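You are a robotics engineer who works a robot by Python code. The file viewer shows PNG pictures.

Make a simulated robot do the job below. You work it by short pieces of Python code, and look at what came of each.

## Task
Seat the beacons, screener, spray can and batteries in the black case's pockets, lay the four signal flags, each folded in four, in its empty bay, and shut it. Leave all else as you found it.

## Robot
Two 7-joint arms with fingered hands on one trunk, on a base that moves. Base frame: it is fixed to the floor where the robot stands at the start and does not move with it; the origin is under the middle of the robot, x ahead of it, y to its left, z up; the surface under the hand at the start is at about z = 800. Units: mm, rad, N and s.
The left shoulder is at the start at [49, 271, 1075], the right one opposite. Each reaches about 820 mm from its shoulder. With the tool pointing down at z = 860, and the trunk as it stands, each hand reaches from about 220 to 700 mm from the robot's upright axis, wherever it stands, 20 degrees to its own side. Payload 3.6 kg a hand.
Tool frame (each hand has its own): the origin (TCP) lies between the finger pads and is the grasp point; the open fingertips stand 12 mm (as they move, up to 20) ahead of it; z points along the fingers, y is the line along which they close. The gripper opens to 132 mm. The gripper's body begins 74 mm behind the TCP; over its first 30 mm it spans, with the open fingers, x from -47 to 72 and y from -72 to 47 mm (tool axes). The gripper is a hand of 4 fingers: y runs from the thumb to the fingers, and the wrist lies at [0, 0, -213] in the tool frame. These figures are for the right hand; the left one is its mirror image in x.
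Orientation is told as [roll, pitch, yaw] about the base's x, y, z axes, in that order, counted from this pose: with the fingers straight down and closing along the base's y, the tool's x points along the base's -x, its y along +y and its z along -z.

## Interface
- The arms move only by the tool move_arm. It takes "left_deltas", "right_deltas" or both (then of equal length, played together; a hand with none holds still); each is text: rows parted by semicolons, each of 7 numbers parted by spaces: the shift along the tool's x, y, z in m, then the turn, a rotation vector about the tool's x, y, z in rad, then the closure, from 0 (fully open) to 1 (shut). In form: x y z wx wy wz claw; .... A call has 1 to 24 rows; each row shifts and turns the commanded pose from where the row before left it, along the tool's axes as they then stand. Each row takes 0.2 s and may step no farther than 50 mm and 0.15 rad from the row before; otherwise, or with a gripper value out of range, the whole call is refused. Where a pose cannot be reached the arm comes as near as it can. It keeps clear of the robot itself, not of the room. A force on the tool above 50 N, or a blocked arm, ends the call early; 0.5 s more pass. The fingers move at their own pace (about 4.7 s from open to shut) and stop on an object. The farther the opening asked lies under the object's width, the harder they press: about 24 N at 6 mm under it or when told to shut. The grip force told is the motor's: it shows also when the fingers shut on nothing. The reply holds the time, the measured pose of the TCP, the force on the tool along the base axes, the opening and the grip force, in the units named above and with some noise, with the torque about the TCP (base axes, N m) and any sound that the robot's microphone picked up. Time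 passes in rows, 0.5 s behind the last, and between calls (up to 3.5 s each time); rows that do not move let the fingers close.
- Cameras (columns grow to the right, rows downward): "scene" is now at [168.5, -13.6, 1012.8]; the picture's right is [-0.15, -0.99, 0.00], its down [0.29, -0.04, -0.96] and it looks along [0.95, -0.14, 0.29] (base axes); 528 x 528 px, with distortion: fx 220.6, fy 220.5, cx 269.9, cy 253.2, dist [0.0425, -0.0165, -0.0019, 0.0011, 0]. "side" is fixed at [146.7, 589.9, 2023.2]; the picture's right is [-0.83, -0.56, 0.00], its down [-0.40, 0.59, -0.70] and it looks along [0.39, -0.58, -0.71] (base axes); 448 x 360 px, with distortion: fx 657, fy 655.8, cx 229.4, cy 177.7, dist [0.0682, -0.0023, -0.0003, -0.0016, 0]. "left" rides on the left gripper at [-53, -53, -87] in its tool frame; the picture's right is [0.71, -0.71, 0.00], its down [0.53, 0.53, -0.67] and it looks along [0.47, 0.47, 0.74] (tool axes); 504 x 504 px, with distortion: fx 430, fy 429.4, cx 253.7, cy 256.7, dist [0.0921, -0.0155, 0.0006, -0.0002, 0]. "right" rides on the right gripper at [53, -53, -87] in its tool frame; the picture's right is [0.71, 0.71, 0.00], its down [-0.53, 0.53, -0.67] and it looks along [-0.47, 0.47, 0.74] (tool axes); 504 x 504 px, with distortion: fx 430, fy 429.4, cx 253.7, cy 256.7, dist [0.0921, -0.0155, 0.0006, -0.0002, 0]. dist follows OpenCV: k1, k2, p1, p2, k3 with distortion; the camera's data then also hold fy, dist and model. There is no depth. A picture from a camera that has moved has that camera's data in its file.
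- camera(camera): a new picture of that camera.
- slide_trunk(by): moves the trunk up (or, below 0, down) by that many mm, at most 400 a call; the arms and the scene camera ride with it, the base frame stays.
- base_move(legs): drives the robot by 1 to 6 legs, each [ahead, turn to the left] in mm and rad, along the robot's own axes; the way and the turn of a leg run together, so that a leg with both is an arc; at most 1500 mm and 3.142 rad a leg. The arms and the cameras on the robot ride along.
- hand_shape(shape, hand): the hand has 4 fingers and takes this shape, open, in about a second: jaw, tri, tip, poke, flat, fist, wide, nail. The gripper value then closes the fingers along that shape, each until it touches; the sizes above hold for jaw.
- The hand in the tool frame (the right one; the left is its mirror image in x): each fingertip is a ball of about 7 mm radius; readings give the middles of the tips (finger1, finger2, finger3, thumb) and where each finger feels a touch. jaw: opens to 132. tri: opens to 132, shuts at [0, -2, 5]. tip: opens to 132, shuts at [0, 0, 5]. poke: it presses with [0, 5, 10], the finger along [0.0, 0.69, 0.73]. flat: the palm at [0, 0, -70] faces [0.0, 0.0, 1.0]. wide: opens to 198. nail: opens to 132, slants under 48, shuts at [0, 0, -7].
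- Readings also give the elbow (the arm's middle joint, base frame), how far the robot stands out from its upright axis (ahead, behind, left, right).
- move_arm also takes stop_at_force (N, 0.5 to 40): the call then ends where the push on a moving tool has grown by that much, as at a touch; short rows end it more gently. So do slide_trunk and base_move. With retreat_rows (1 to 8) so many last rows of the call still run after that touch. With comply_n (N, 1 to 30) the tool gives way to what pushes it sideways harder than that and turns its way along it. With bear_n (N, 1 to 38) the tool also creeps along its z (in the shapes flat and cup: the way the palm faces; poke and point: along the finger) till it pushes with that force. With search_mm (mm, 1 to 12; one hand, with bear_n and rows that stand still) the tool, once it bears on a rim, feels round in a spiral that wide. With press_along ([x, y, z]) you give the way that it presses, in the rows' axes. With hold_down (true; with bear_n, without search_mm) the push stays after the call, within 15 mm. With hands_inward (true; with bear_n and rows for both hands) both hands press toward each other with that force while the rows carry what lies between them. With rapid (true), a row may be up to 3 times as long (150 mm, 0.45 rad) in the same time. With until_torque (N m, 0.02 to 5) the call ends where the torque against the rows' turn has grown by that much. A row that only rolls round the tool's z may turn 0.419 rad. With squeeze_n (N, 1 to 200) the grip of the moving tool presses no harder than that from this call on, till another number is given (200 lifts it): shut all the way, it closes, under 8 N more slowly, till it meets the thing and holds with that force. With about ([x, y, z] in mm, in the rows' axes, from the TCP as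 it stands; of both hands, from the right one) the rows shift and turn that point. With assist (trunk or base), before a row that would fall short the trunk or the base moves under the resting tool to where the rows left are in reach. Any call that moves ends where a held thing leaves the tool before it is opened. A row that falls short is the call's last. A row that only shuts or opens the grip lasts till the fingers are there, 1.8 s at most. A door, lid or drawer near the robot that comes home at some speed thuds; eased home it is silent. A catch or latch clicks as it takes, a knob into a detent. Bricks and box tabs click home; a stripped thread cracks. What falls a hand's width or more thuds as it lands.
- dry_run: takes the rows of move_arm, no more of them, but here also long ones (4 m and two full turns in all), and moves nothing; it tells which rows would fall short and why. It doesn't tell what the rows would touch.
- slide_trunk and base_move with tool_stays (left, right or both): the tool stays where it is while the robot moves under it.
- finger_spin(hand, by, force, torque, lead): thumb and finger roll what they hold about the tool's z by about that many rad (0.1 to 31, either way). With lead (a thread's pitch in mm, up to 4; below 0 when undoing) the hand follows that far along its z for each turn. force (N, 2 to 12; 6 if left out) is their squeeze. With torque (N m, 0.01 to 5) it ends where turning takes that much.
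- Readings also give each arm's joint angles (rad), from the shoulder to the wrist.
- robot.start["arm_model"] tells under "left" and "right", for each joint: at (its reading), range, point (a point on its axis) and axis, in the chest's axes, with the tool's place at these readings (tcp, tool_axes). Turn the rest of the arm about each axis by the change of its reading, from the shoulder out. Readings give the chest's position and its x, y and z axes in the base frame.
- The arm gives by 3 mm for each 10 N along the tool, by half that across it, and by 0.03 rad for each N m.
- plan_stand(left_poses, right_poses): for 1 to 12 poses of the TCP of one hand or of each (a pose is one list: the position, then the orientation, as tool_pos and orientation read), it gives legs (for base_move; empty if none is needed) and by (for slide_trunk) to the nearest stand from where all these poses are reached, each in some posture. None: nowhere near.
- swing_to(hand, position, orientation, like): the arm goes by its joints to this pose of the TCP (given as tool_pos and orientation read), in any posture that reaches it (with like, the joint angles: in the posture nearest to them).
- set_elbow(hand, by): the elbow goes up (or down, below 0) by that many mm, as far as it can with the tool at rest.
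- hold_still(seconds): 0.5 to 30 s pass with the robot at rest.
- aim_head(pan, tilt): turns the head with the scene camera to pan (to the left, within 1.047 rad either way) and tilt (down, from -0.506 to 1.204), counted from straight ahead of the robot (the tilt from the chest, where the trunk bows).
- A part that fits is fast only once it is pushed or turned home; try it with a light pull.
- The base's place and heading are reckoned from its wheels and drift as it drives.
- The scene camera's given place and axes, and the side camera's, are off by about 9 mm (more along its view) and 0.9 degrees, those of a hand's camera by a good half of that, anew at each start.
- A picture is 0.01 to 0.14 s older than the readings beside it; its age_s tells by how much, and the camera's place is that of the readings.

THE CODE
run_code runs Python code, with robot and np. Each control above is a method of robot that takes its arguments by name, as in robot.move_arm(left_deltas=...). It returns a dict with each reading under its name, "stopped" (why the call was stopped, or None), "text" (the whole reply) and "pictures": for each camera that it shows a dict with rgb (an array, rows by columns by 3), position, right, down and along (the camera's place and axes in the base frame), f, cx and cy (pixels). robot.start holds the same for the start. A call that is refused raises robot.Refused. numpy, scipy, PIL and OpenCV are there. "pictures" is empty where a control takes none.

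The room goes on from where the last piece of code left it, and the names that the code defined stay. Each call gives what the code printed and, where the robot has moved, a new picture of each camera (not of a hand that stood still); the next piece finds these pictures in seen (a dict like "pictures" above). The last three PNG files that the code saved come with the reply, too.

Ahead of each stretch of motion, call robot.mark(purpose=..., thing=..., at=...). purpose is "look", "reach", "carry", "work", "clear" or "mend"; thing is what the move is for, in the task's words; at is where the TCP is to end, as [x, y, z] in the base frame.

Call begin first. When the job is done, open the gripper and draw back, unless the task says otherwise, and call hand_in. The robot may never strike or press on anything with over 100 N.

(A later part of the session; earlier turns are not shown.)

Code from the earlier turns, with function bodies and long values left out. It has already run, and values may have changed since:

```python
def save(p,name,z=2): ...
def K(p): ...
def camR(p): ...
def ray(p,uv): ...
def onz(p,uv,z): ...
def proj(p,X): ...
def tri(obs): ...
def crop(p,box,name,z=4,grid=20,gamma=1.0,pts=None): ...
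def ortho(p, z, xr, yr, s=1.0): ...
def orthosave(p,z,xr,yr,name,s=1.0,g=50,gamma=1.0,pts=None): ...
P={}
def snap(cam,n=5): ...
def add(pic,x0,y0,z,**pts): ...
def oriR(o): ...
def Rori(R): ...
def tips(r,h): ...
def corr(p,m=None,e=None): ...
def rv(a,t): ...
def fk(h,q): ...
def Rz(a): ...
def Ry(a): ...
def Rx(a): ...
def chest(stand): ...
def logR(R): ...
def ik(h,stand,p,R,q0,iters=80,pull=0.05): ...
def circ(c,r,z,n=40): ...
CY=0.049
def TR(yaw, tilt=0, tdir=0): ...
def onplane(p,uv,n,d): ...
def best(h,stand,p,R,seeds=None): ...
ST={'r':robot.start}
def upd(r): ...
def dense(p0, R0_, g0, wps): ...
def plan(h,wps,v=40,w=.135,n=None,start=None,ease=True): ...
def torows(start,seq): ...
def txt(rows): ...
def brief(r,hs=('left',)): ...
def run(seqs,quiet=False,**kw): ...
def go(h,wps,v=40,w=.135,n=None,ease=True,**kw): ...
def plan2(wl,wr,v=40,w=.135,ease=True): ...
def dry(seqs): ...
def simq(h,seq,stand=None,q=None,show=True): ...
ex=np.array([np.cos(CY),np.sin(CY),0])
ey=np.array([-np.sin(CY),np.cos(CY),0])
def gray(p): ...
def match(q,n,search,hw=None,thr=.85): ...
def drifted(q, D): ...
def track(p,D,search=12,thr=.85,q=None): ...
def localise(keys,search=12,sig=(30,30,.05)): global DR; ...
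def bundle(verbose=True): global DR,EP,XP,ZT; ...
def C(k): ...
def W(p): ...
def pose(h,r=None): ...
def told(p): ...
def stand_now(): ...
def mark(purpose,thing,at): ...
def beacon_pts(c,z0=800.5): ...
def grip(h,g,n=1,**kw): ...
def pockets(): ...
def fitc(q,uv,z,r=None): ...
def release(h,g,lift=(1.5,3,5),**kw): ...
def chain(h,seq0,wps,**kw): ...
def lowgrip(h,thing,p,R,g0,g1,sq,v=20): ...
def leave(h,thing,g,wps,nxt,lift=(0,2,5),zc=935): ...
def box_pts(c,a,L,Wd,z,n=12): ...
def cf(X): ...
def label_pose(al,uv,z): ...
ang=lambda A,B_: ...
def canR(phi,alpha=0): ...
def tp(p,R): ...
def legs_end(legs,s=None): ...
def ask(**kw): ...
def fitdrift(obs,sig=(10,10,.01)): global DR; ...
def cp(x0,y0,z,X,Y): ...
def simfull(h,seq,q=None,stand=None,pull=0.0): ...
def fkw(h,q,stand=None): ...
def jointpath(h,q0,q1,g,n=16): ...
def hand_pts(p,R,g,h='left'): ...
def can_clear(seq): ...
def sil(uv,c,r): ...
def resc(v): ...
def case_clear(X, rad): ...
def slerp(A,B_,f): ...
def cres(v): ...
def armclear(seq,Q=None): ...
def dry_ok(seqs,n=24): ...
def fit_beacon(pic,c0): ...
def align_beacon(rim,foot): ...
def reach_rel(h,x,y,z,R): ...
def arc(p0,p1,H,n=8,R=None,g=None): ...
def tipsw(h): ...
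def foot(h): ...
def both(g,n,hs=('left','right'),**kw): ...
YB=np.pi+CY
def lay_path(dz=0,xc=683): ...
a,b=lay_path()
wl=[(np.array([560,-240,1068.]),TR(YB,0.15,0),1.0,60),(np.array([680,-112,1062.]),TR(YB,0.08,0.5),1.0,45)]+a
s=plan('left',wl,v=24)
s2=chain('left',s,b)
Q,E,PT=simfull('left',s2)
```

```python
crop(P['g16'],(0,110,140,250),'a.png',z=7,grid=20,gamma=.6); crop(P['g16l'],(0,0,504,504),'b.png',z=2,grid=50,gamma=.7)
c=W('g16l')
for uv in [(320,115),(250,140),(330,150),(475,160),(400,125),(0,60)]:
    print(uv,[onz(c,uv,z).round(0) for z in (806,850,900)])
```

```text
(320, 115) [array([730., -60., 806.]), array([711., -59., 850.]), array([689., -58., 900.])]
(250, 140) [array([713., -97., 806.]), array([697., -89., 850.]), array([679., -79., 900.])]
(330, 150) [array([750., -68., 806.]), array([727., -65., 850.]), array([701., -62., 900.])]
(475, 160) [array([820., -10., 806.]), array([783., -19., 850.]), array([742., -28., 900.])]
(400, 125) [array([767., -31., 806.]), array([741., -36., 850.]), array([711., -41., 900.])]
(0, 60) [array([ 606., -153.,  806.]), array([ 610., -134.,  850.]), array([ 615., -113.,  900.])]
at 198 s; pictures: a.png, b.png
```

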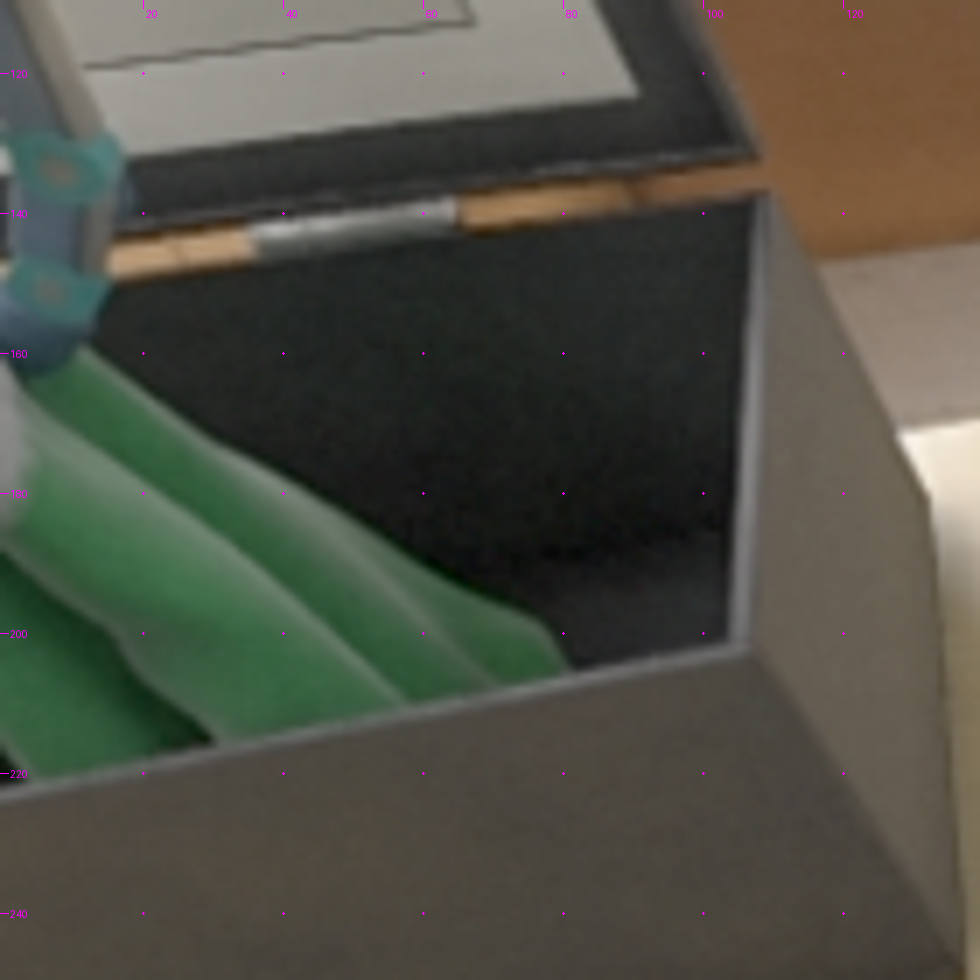

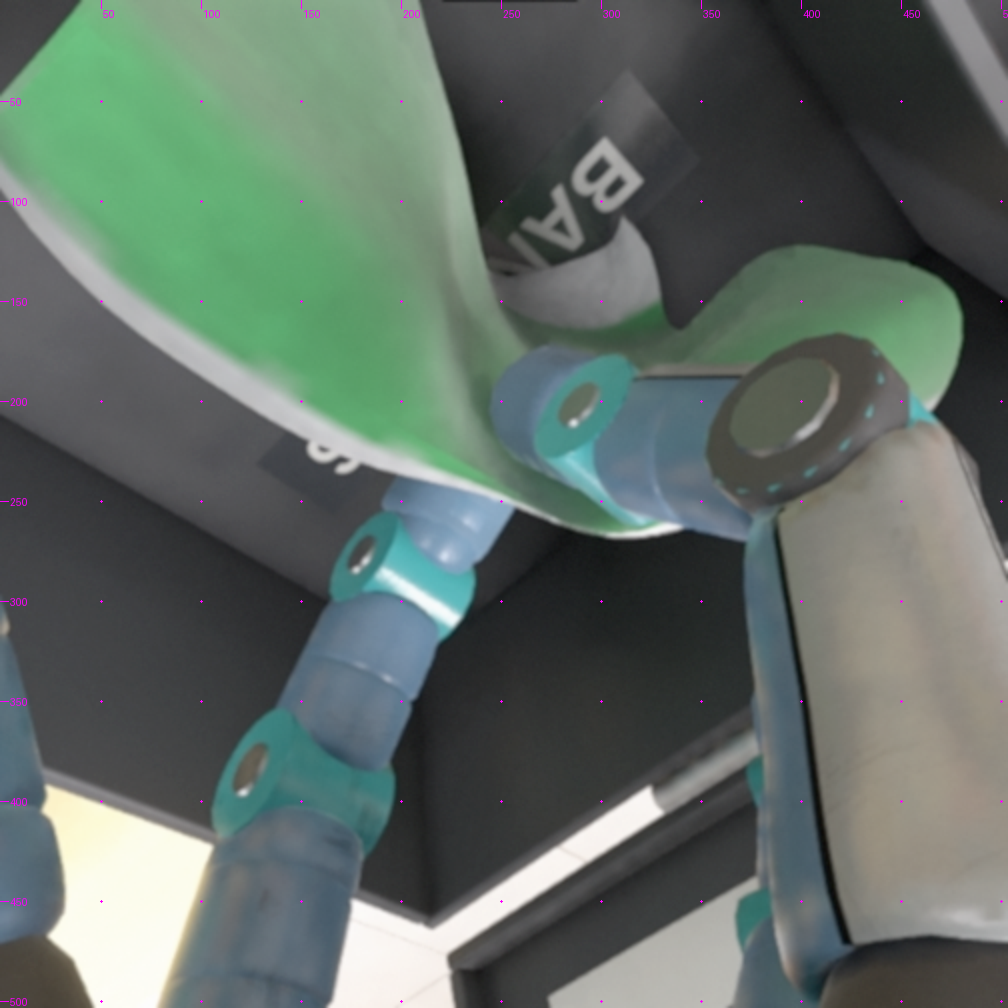

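```python
c=W('g16')
print(proj(c,np.array([[683,-92,805.],[683,-92,938],[760,-92,805],[760,-150,805],[610,-92,805]])).round(0))
for uv in [(77,200),(80,205),(58,210),(30,172)]:
    print(uv,[onz(c,uv,z).round(0) for z in (806,825,850,900)])
```

```text
[[ 58. 223.]
 [ -2. 157.]
 [ 66. 201.]
 [ 96. 196.]
 [ 50. 248.]]
(77, 200) [array([ 753., -114.,  806.]), array([ 720., -130.,  825.]), array([ 676., -150.,  850.]), array([ 588., -190.,  900.])]
(80, 205) [array([ 731., -123.,  806.]), array([ 699., -138.,  825.]), array([ 657., -157.,  850.]), array([ 573., -196.,  900.])]
(58, 210) [array([727., -84., 806.]), array([ 695., -101.,  825.]), array([ 653., -124.,  850.]), array([ 570., -169.,  900.])]
(30, 172) [array([920.,  12., 806.]), array([876., -12., 825.]), array([819., -42., 850.]), array([ 703., -104.,  900.])]
at 198 s; pictures: none, as the robot has not moved
```

```python
wl=[(np.array([683,-72,950.]),TR(YB,0.27,np.pi/2),1.0,8),(np.array([682,-54,944.]),TR(YB,0.34,np.pi/2),1.0,6),(np.array([682,-60,926.]),TR(YB,0.34,np.pi/2),1.0,10),(np.array([683,-88,902.]),TR(YB,0.34,np.pi/2),1.0,0)]
s=plan('left',wl,v=10)
print(len(s),dry_ok({'left':s}))
mark('carry','green signal flag',[686,-146,848])
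r=run({'left':s})
P['g17']=snap('scene');P['g17l']=snap('left');P['g17s']=snap('side');crop(P['g17'],(0,110,140,250),'a.png',z=7,grid=20,gamma=.6); crop(P['g17l'],(0,0,504,504),'b.png',z=2,grid=50,gamma=.7)
```

```text
11 every row is in reach
left pos [681.3, -98.7, 902.3] ori [-0.337, 0.016, -3.117] F [0.1, -0.2, -0.4] w 3.8 gf 23.6 q [0.834, 1.154, -1.058, 1.484, 1.203, -1.588, -0.501]
   left joints allow a turn about the tool's z of : [2.443, -3.84]
   stops so far : 1
at 201 s; pictures: scene, left, side, a.png, b.png
```

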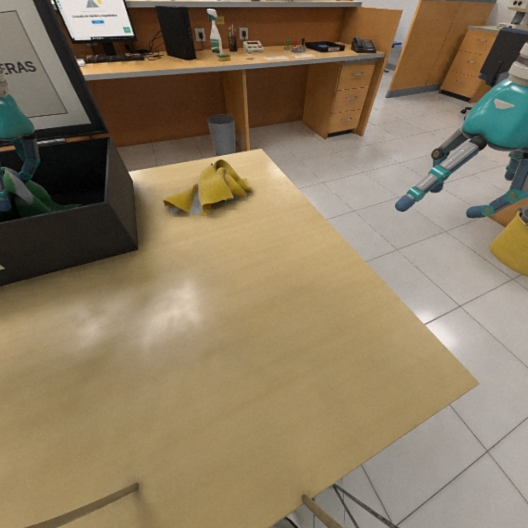

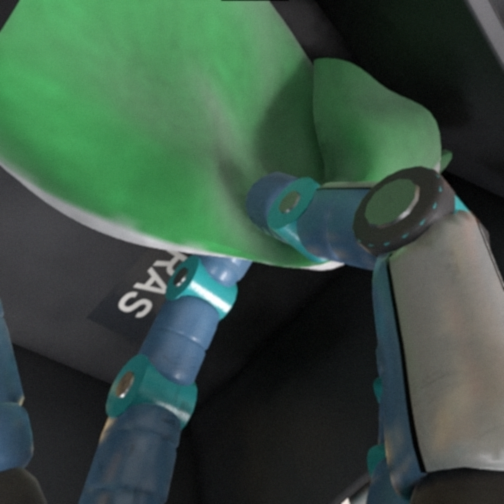

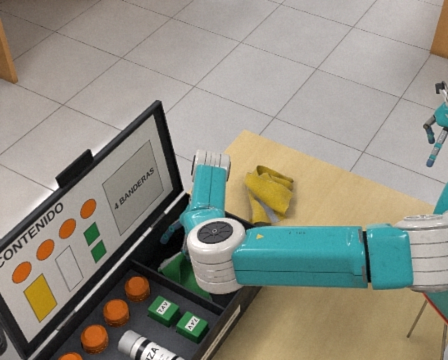

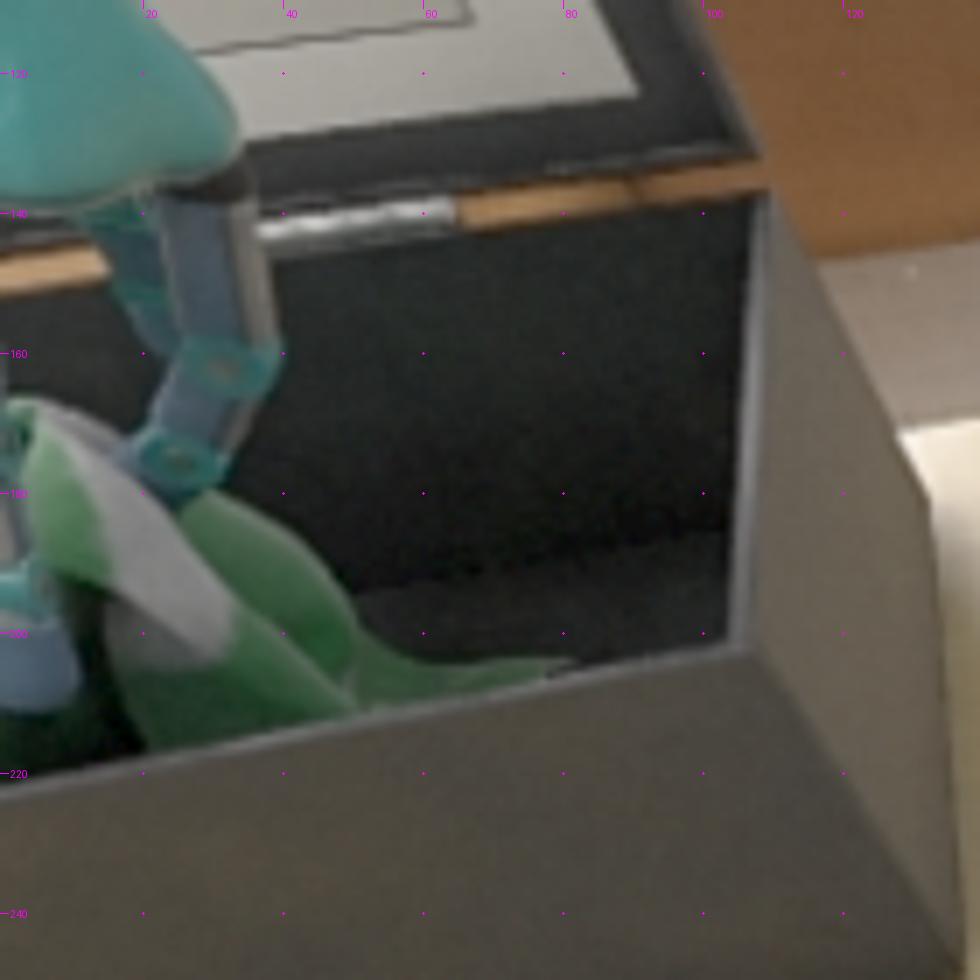

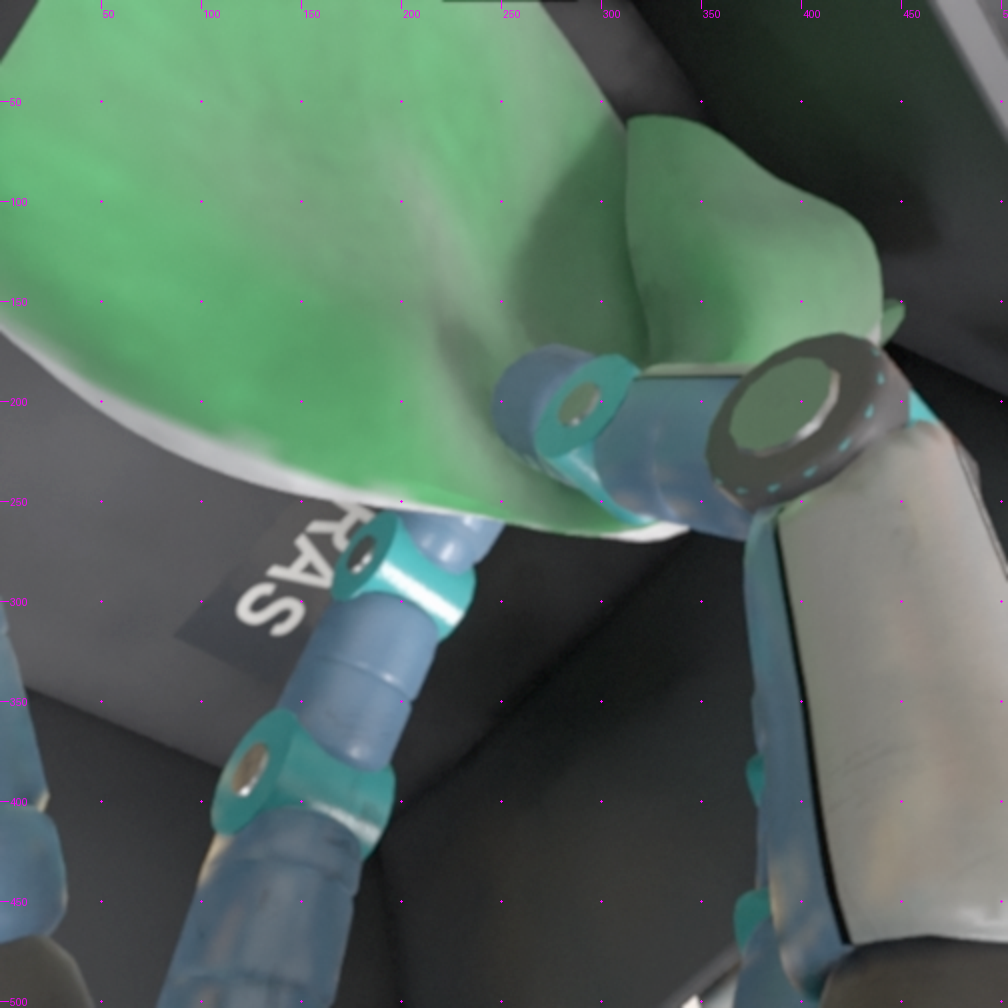

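```python
Rt=TR(YB,0.34,np.pi/2)
wl=[(np.array([683,-85,1000.]),Rt,1.0,25),(np.array([682,-45,1056.]),Rt,1.0,25),(np.array([680,18,1050.]),Rt,1.0,0)]
s=plan('left',wl,v=20)
print(len(s),dry_ok({'left':s}))
mark('mend','green signal flag',[680,18,1050])
r=run({'left':s})
P['g18']=snap('scene');P['g18l']=snap('left');P['g18s']=snap('side');crop(P['g18s'],(60,140,260,340),'a.png',z=5,grid=20,gamma=.7); crop(P['g18l'],(0,0,504,504),'b.png',z=2,grid=50,gamma=.8)
```

```text
13 every row is in reach
left pos [680.6, 7.6, 1050.7] ori [-0.337, 0.014, -3.115] F [-0.1, -0.5, -0.6] w 3.8 gf 23.8 q [0.841, 1.571, -0.895, 1.663, 1.426, -1.707, -0.702]
   left joints allow a turn about the tool's z of : [2.269, -3.665]
   stops so far : 1
at 205 s; pictures: scene, left, side, a.png, b.png
```

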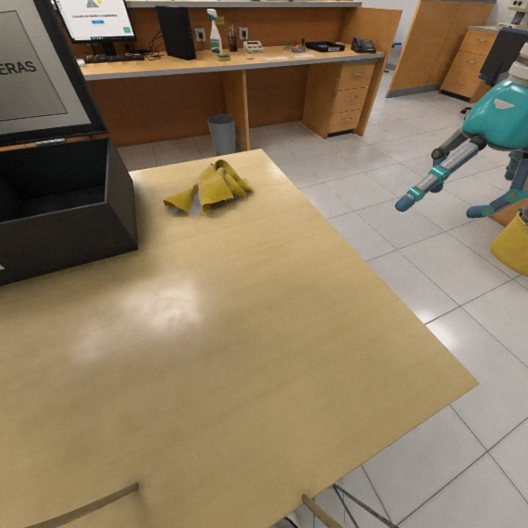

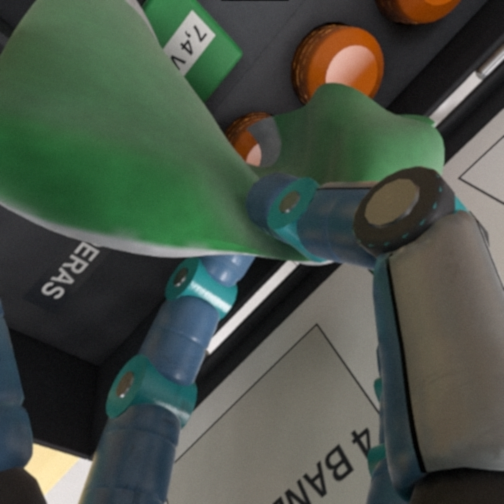

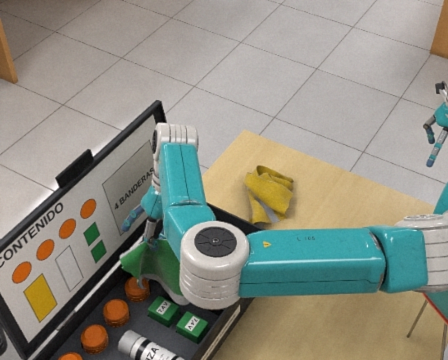

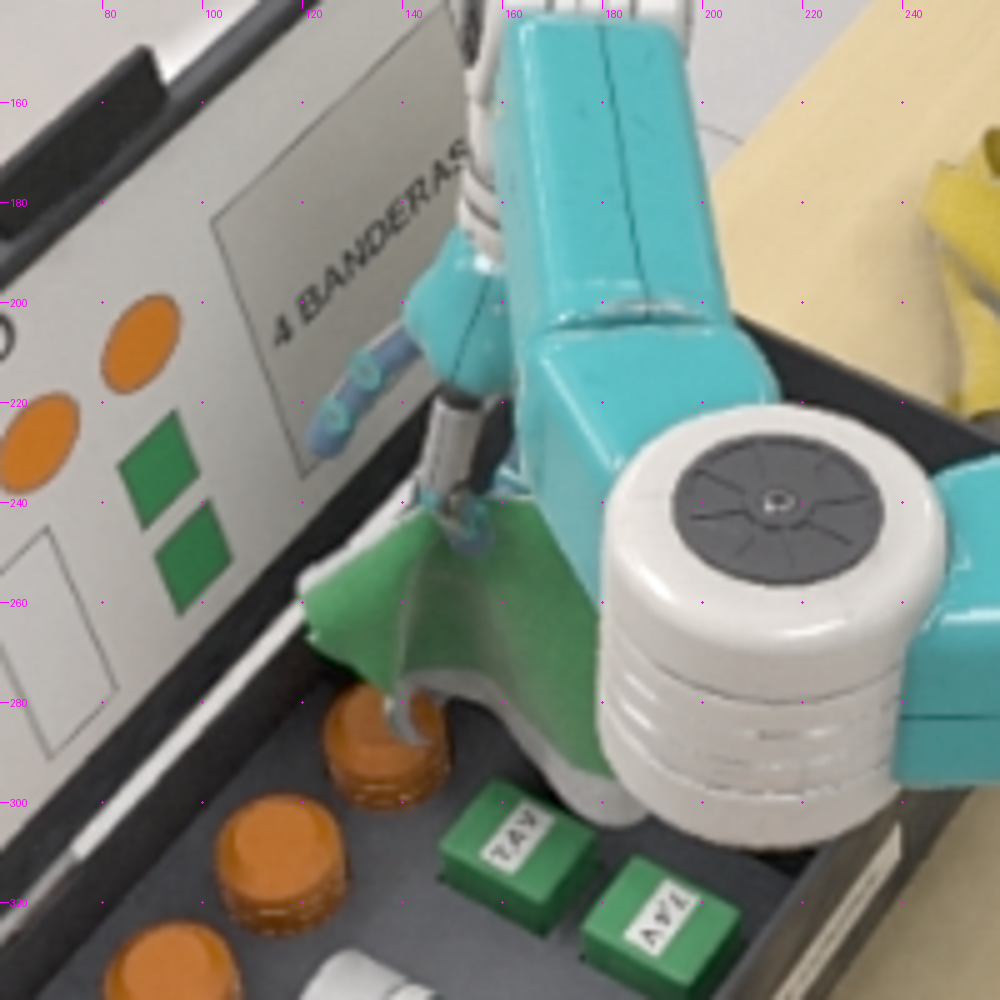

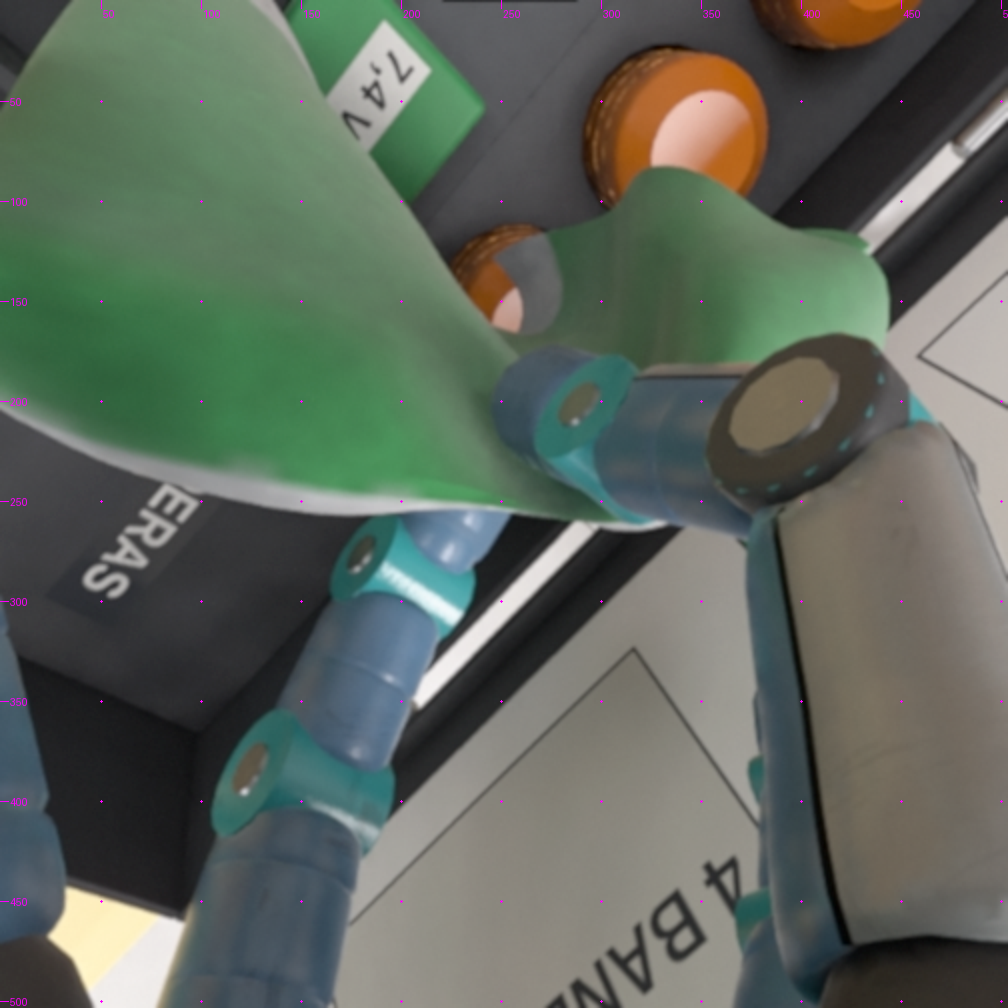

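```python
Rt=TR(YB,0.34,np.pi/2);Rt2=TR(YB,0.25,np.pi/2)
wl=[(np.array([680,48,1046.]),Rt,1.0,10),(np.array([680,36,1018.]),Rt,1.0,15),(np.array([682,-30,958.]),Rt,1.0,30),(np.array([684,-100,915.]),Rt,1.0,25),(np.array([685,-138,890.]),Rt2,1.0,0)]
s=plan('left',wl,v=14)
print(len(s),dry_ok({'left':s}))
mark('carry','green signal flag',[685,-138,890])
r=run({'left':s},stop_at_force=8) if False else run({'left':s})
P['g19']=snap('scene');P['g19l']=snap('left');P['g19s']=snap('side');crop(P['g19s'],(90,160,290,340),'a.png',z=5,grid=20,gamma=.7); crop(P['g19'],(0,110,140,250),'b.png',z=7,grid=20,gamma=.6)
```

```text
21 every row is in reach
left pos [681.5, -149.0, 889.1] ori [-0.251, 0.007, -3.124] F [0.1, -0.4, -0.4] w 3.8 gf 24.7 q [0.857, 1.052, -1.044, 1.421, 1.21, -1.552, -0.487]
   left joints allow a turn about the tool's z of : [2.443, -3.84]
   stops so far : 1
at 210 s; pictures: scene, left, side, a.png, b.png
```

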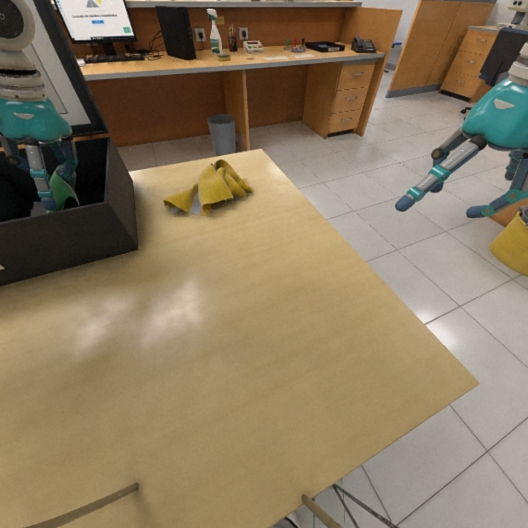

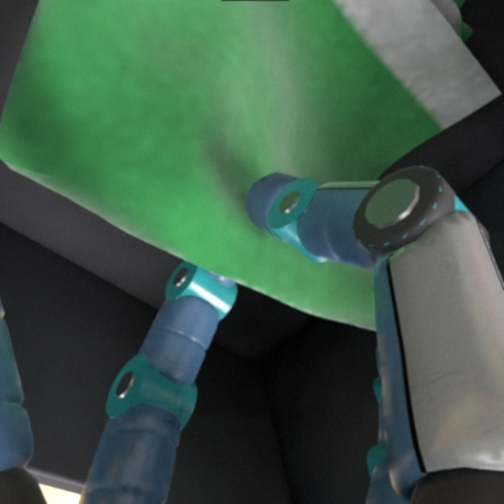

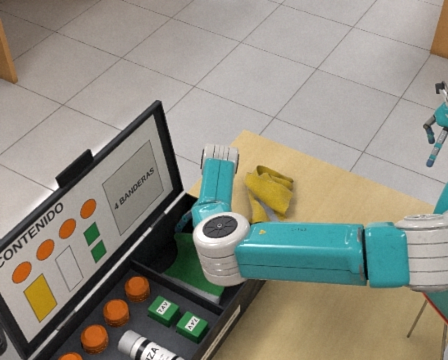

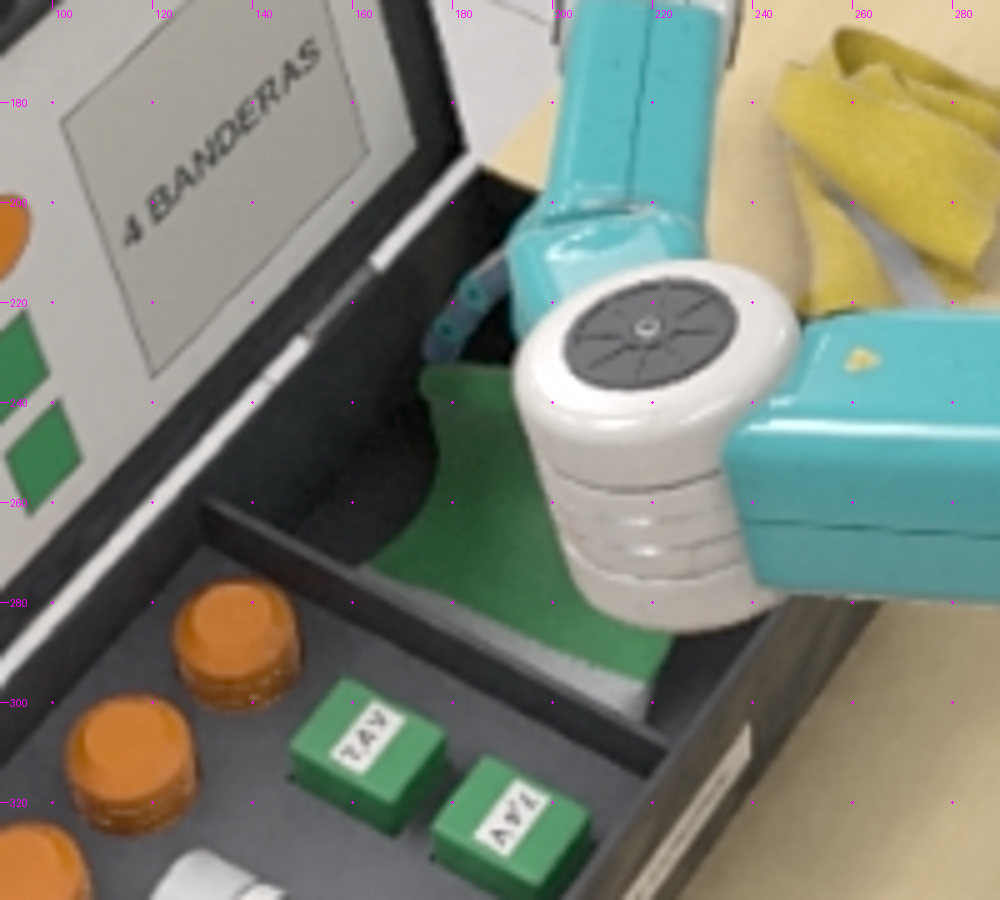

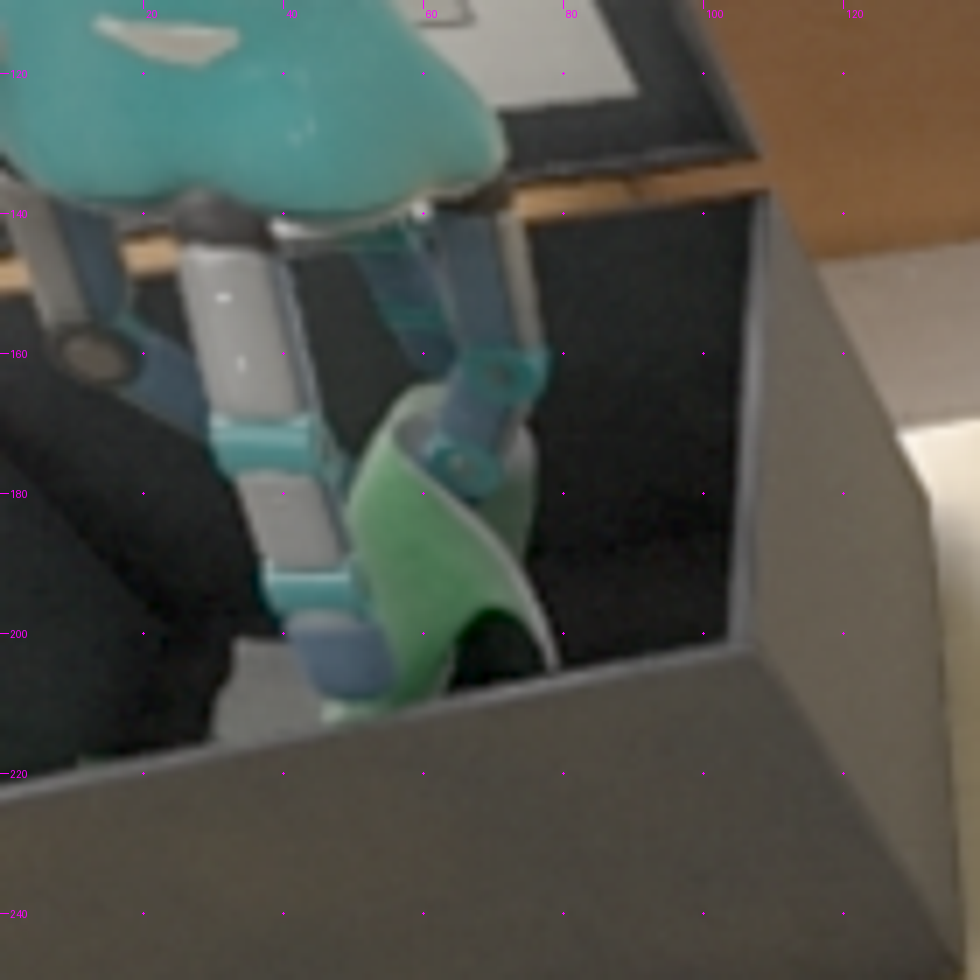

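```python
c=W('g19l')
for uv in [(501,95),(440,130),(335,0),(472,35),(460,5)]:
    print(uv,[onz(c,uv,z).round(0) for z in (808,815,830)])
c=W('g19s')
for uv in [(218,303),(219,296),(163,273)]:
    print(uv,[onz(c,uv,z).round(0) for z in (808,815,830)])
print(tri([(W('g19l'),(440,130)),(W('g19s'),(163,273))]) if False else '')
print(XP['FRT'],ex,ey)
print(ST['r']['left_wrist_force'])
```

```text
(501, 95) [array([764., -35., 808.]), array([759., -38., 815.]), array([748., -44., 830.])]
(440, 130) [array([757., -62., 808.]), array([752., -64., 815.]), array([742., -68., 830.])]
(335, 0) [array([682., -68., 808.]), array([680., -69., 815.]), array([676., -73., 830.])]
(472, 35) [array([732., -34., 808.]), array([728., -37., 815.]), array([720., -43., 830.])]
(460, 5) [array([719., -33., 808.]), array([715., -36., 815.]), array([708., -42., 830.])]
(218, 303) [array([611., -70., 808.]), array([608., -66., 815.]), array([602., -58., 830.])]
(219, 296) [array([619., -86., 808.]), array([616., -82., 815.]), array([610., -74., 830.])]
(163, 273) [array([759., -66., 808.]), array([755., -63., 815.]), array([748., -55., 830.])]

[ 562.331 -233.22   905.614] [0.999 0.049 0.   ] [-0.049  0.999  0.   ]
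[0.1, -0.4, -0.4]
at 210 s; pictures: none, as the robot has not moved
```

```python
mark('carry','green signal flag',[686,-152,846])
r=go('left',[(np.array([686,-149,870.]),Rt2,1.0,10),(np.array([686,-152,846.]),Rt2,1.0,0)],v=10,stop_at_force=5)
if not r['stopped']:
    mark('clear','green signal flag',[686,-152,850])
    r=grip('left',1-44/132,1)
P['g20']=snap('scene');P['g20l']=snap('left');P['g20s']=snap('side');crop(P['g20s'],(90,160,290,340),'a.png',z=5,grid=20,gamma=.7); crop(P['g20'],(0,110,140,250),'b.png',z=7,grid=20,gamma=.6)
```

```text
left pos [683.1, -162.6, 845.8] ori [-0.25, 0.014, -3.124] F [-0.1, -0.2, -0.2] w 3.8 gf 24.0 q [0.836, 0.951, -1.073, 1.302, 1.152, -1.482, -0.501]
   left joints allow a turn about the tool's z of : [2.443, -4.712]
   stops so far : 1
left pos [683.1, -162.8, 846.1] ori [-0.25, 0.014, -3.124] F [-0.1, -0.4, -0.1] w 44.1 gf 0.1 q [0.836, 0.953, -1.073, 1.304, 1.152, -1.48, -0.501]
   left_mean force : [-0.11, -0.4, -0.12]
   right_mean force : [-0.01, -0.12, 0.03]
   left joints allow a turn about the tool's z of : [2.443, -4.712]
   stops so far : 1
tips [[-95.9, -0.6, -8.8], [0.2, 29.0, 5.6], [93.3, 0.5, -7.2], [-0.5, -28.8, 6.0]]
at 213 s; pictures: scene, left, side, a.png, b.png
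```

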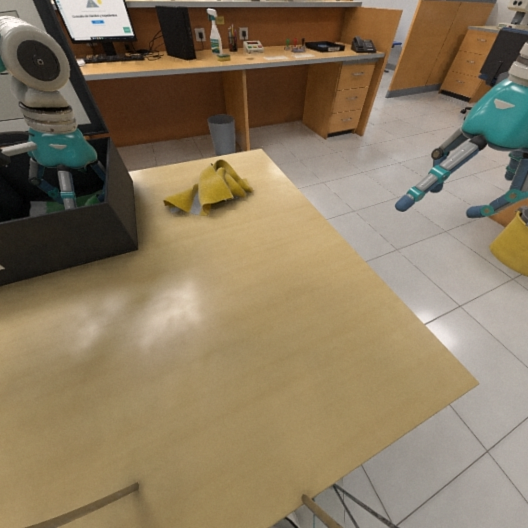

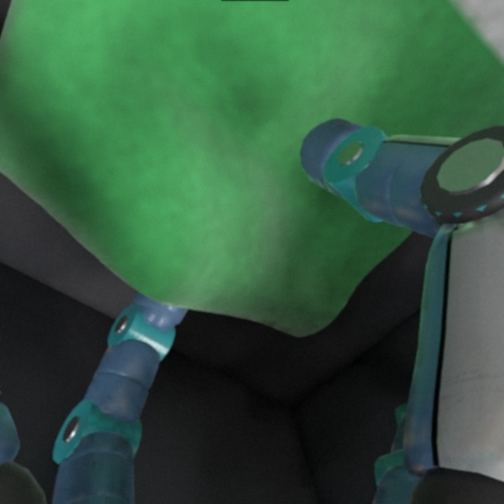

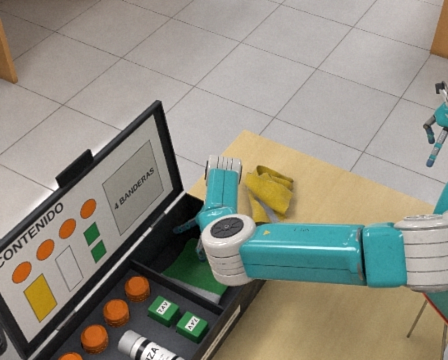

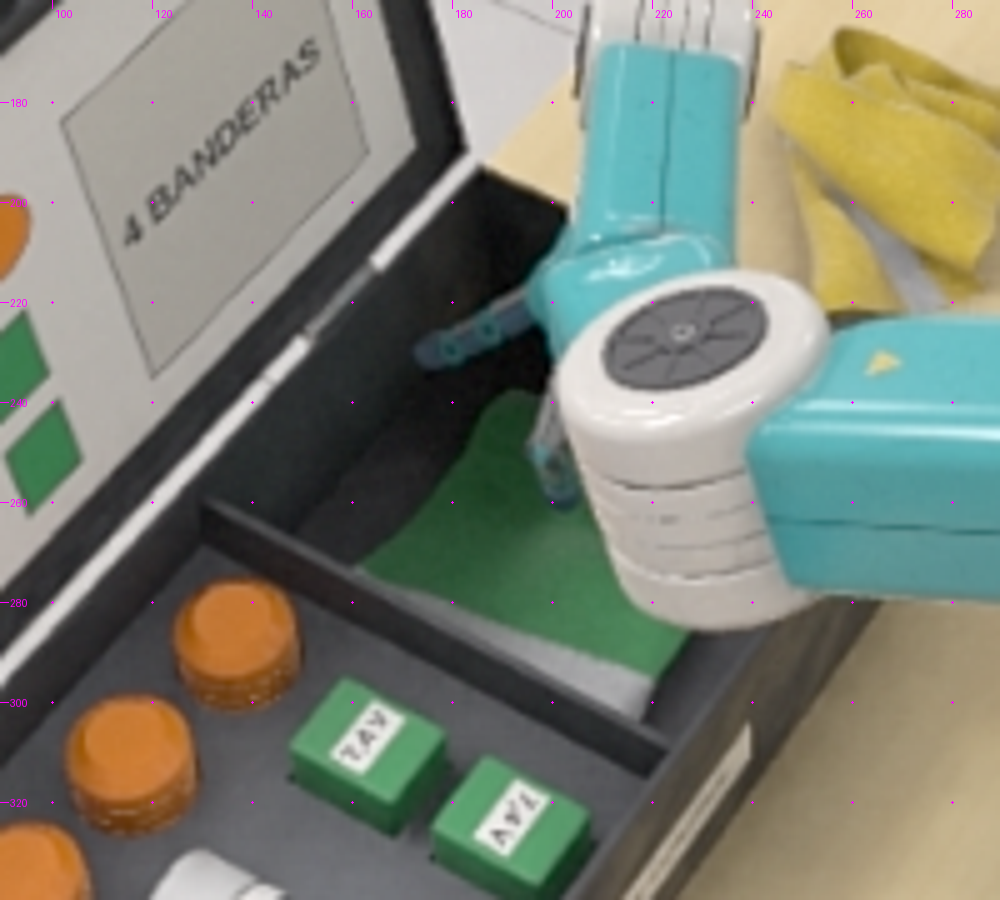

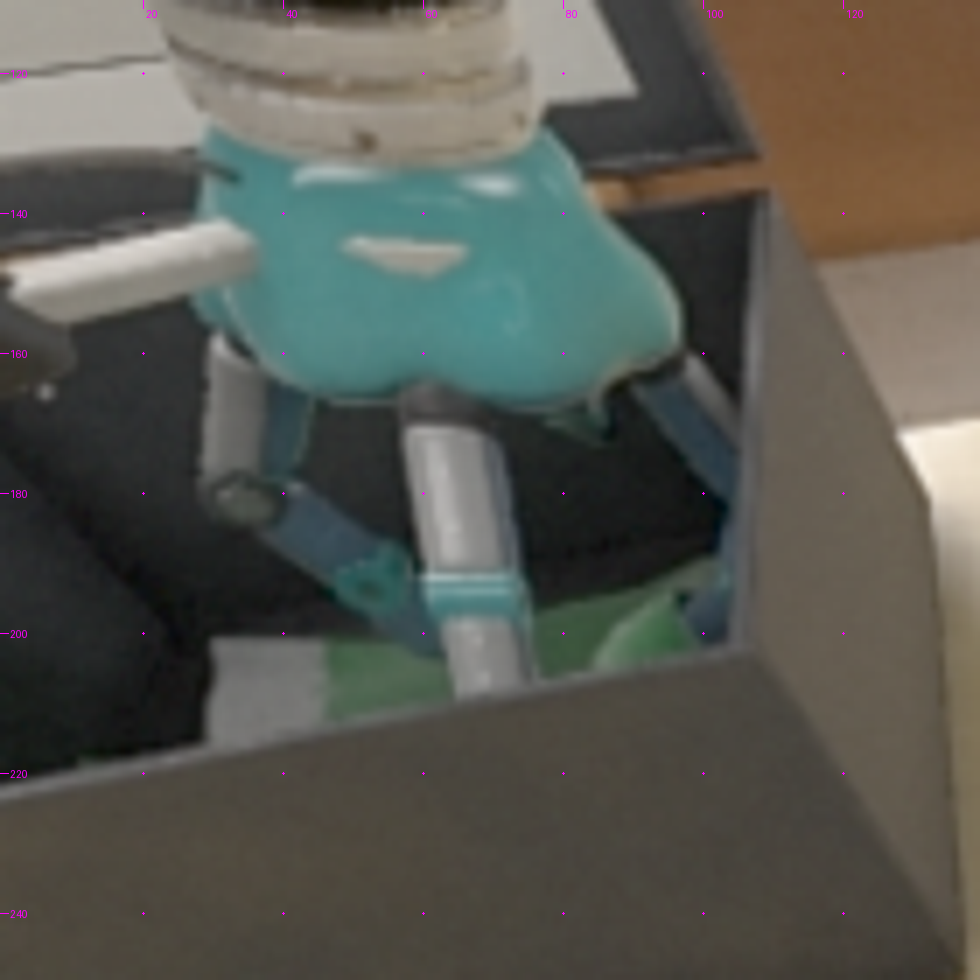

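```python
P['y0']=snap('scene',10);P['y0s']=snap('side',10)
crop(P['y0'],(150,145,270,230),'a.png',z=9,grid=10); crop(P['y0s'],(230,155,310,235),'b.png',z=12,grid=10)
print([k for k in P if k.startswith('y') or 'yel' in k]); print(list(P.keys())[-60:])
```

```text
['y1_left', 'y2_right', 'y2_scene', 'y2_side', 'y0', 'y0s']
['h1', 'h2_scene', 'h2_side', 'h2_left', 'h2_right', 't1_scene', 't1_side', 't1_left', 't1_right', 'a_left', 'a_scene', 'sg_left', 'a_side', 't2_scene', 't2_left', 't2_right', 't2_side', 'cg_left', 'y1_left', 't3_scene', 't3_left', 't3_side', 'y2_right', 'y2_scene', 'y2_side', 't4_scene', 't4_left', 't4_side', 't4_right', 'a_right', 'g10', 'g10l', 'g10r', 'g10s', 'g11', 'g12', 'g12l', 'g13', 'g13l', 'g14', 'g14l', 'g15', 'g15l', 'g16', 'g16l', 'g16s', 'g17', 'g17l', 'g17s', 'g18', 'g18l', 'g18s', 'g19', 'g19l', 'g19s', 'g20', 'g20l', 'g20s', 'y0', 'y0s']
at 213 s; pictures: a.png, b.png
```

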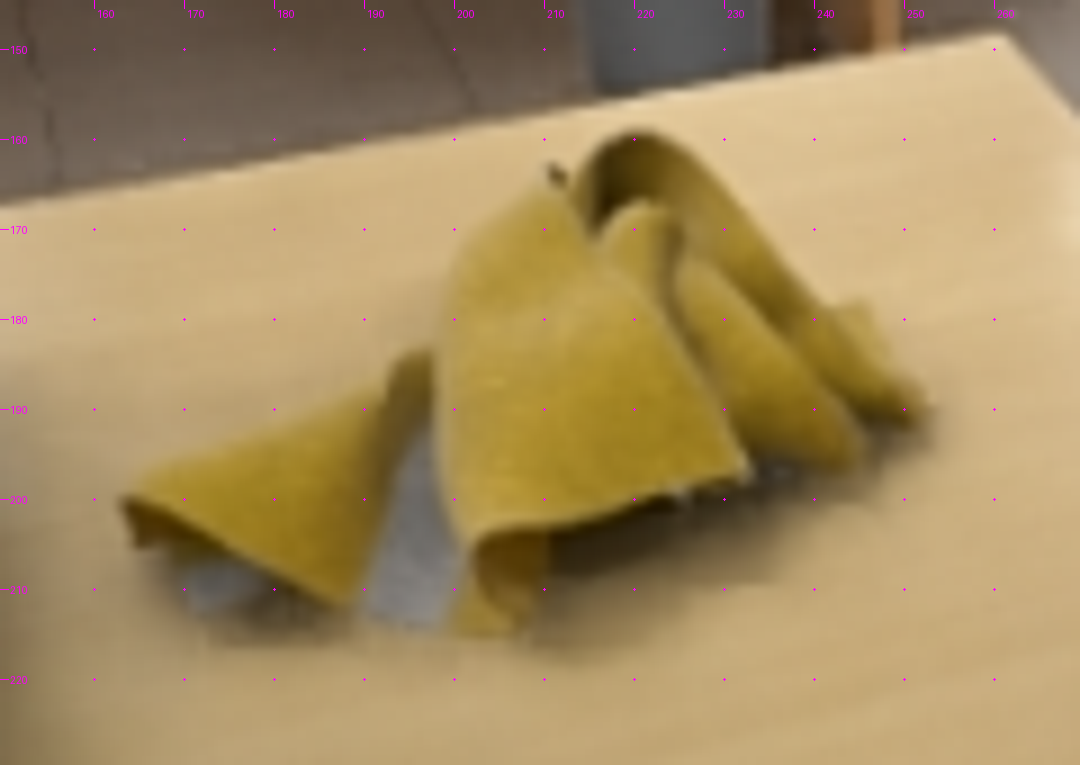

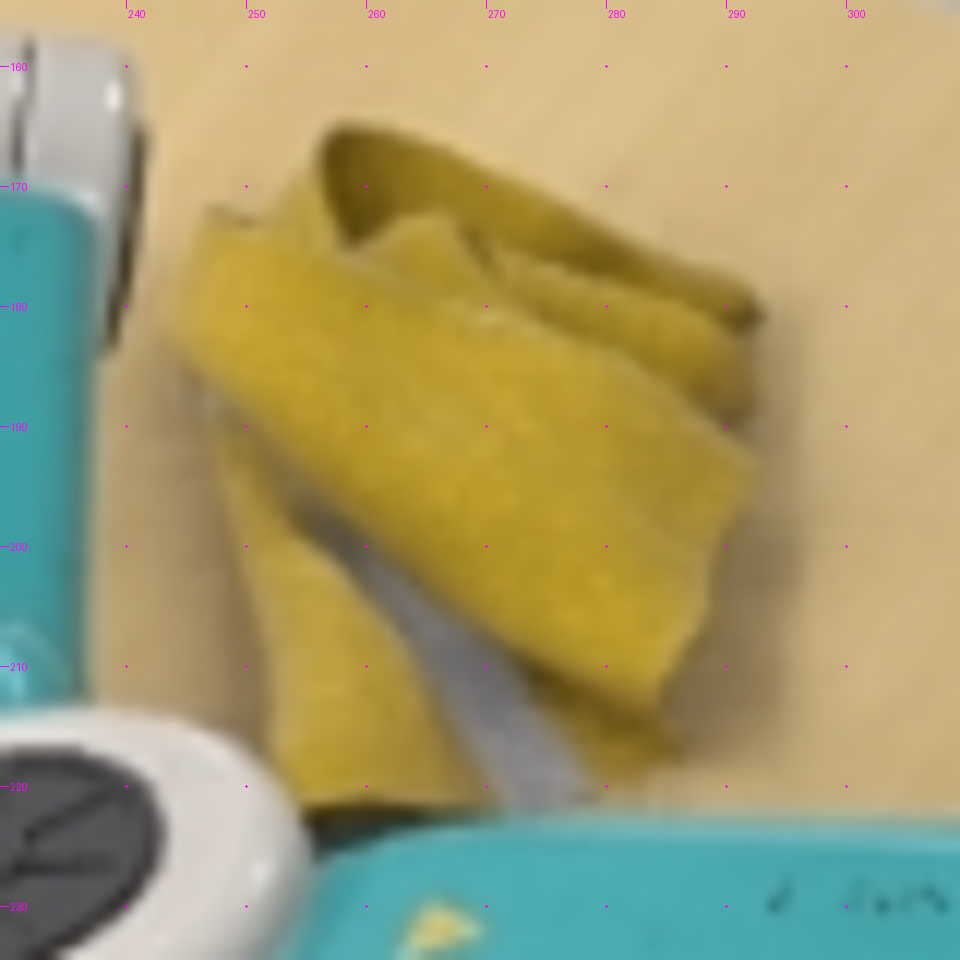

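```python
pl,Rl=pose('left')
g34=1-34/132
RY=TR(np.pi+0.1)
wl=[(pl+[0,0,60],None,None,10),(pl+[0,-2,125],None,None,0)]
s=plan('left',wl,v=22)
mark('clear','green signal flag',wl[-1][0])
r=run({'left':s})
P['g21l']=snap('left',3)
wl=[(np.array([668,-290,985.]),TR(np.pi+0.1,0.1,np.pi/2),g34,60),(np.array([642,-418,965.]),RY,g34,0)]
s=plan('left',wl,v=34)
print(dry_ok({'left':s}))
mark('reach','yellow signal flag',[642,-418,895])
r=run({'left':s})
r=upd(robot.slide_trunk(by=-70)); brief(r,('left','right'))
P['y3']=snap('scene');P['y3l']=snap('left');P['y3s']=snap('side');crop(P['y3s'],(110,160,310,340),'a.png',z=5,grid=20,gamma=.7);save(P['g21l'],'b.png');crop(P['y3l'],(0,0,504,504),'c.png',z=2,grid=50)
```

```text
left pos [682.2, -165.1, 970.8] ori [-0.25, 0.015, -3.122] F [-0.2, -0.2, -0.3] w 44.1 gf 0.1 q [0.974, 1.117, -0.998, 1.518, 1.297, -1.703, -0.447]
   left joints allow a turn about the tool's z of : [2.443, -3.491]
   stops so far : 1
every row is in reach
left pos [632.6, -428.3, 964.3] ori [-0.007, 0.005, -3.065] F [0.0, -0.4, -0.6] w 33.9 gf 0.1 q [1.196, 0.541, -1.011, 1.134, 1.243, -1.6, -0.202]
   left joints allow a turn about the tool's z of : [2.793, -3.316]
   stops so far : 1
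left pos [632.4, -427.8, 896.0] ori [0.0, 0.0, -3.065] F [-0.1, -0.6, -0.4] w 33.9 gf 0.0 q [1.096, 0.463, -0.749, 1.155, 1.019, -1.745, -0.258]
right pos [353.0, -693.6, 860.0] ori [-0.002, 0.004, 1.546] F [0.5, 0.1, 0.1] w 45.5 gf 0.1 q [1.304, 0.84, -1.466, 1.707, -1.702, 1.285, 0.632]
   stops so far : 1
at 219 s; pictures: scene, right, left, side, a.png, b.png, c.png
```

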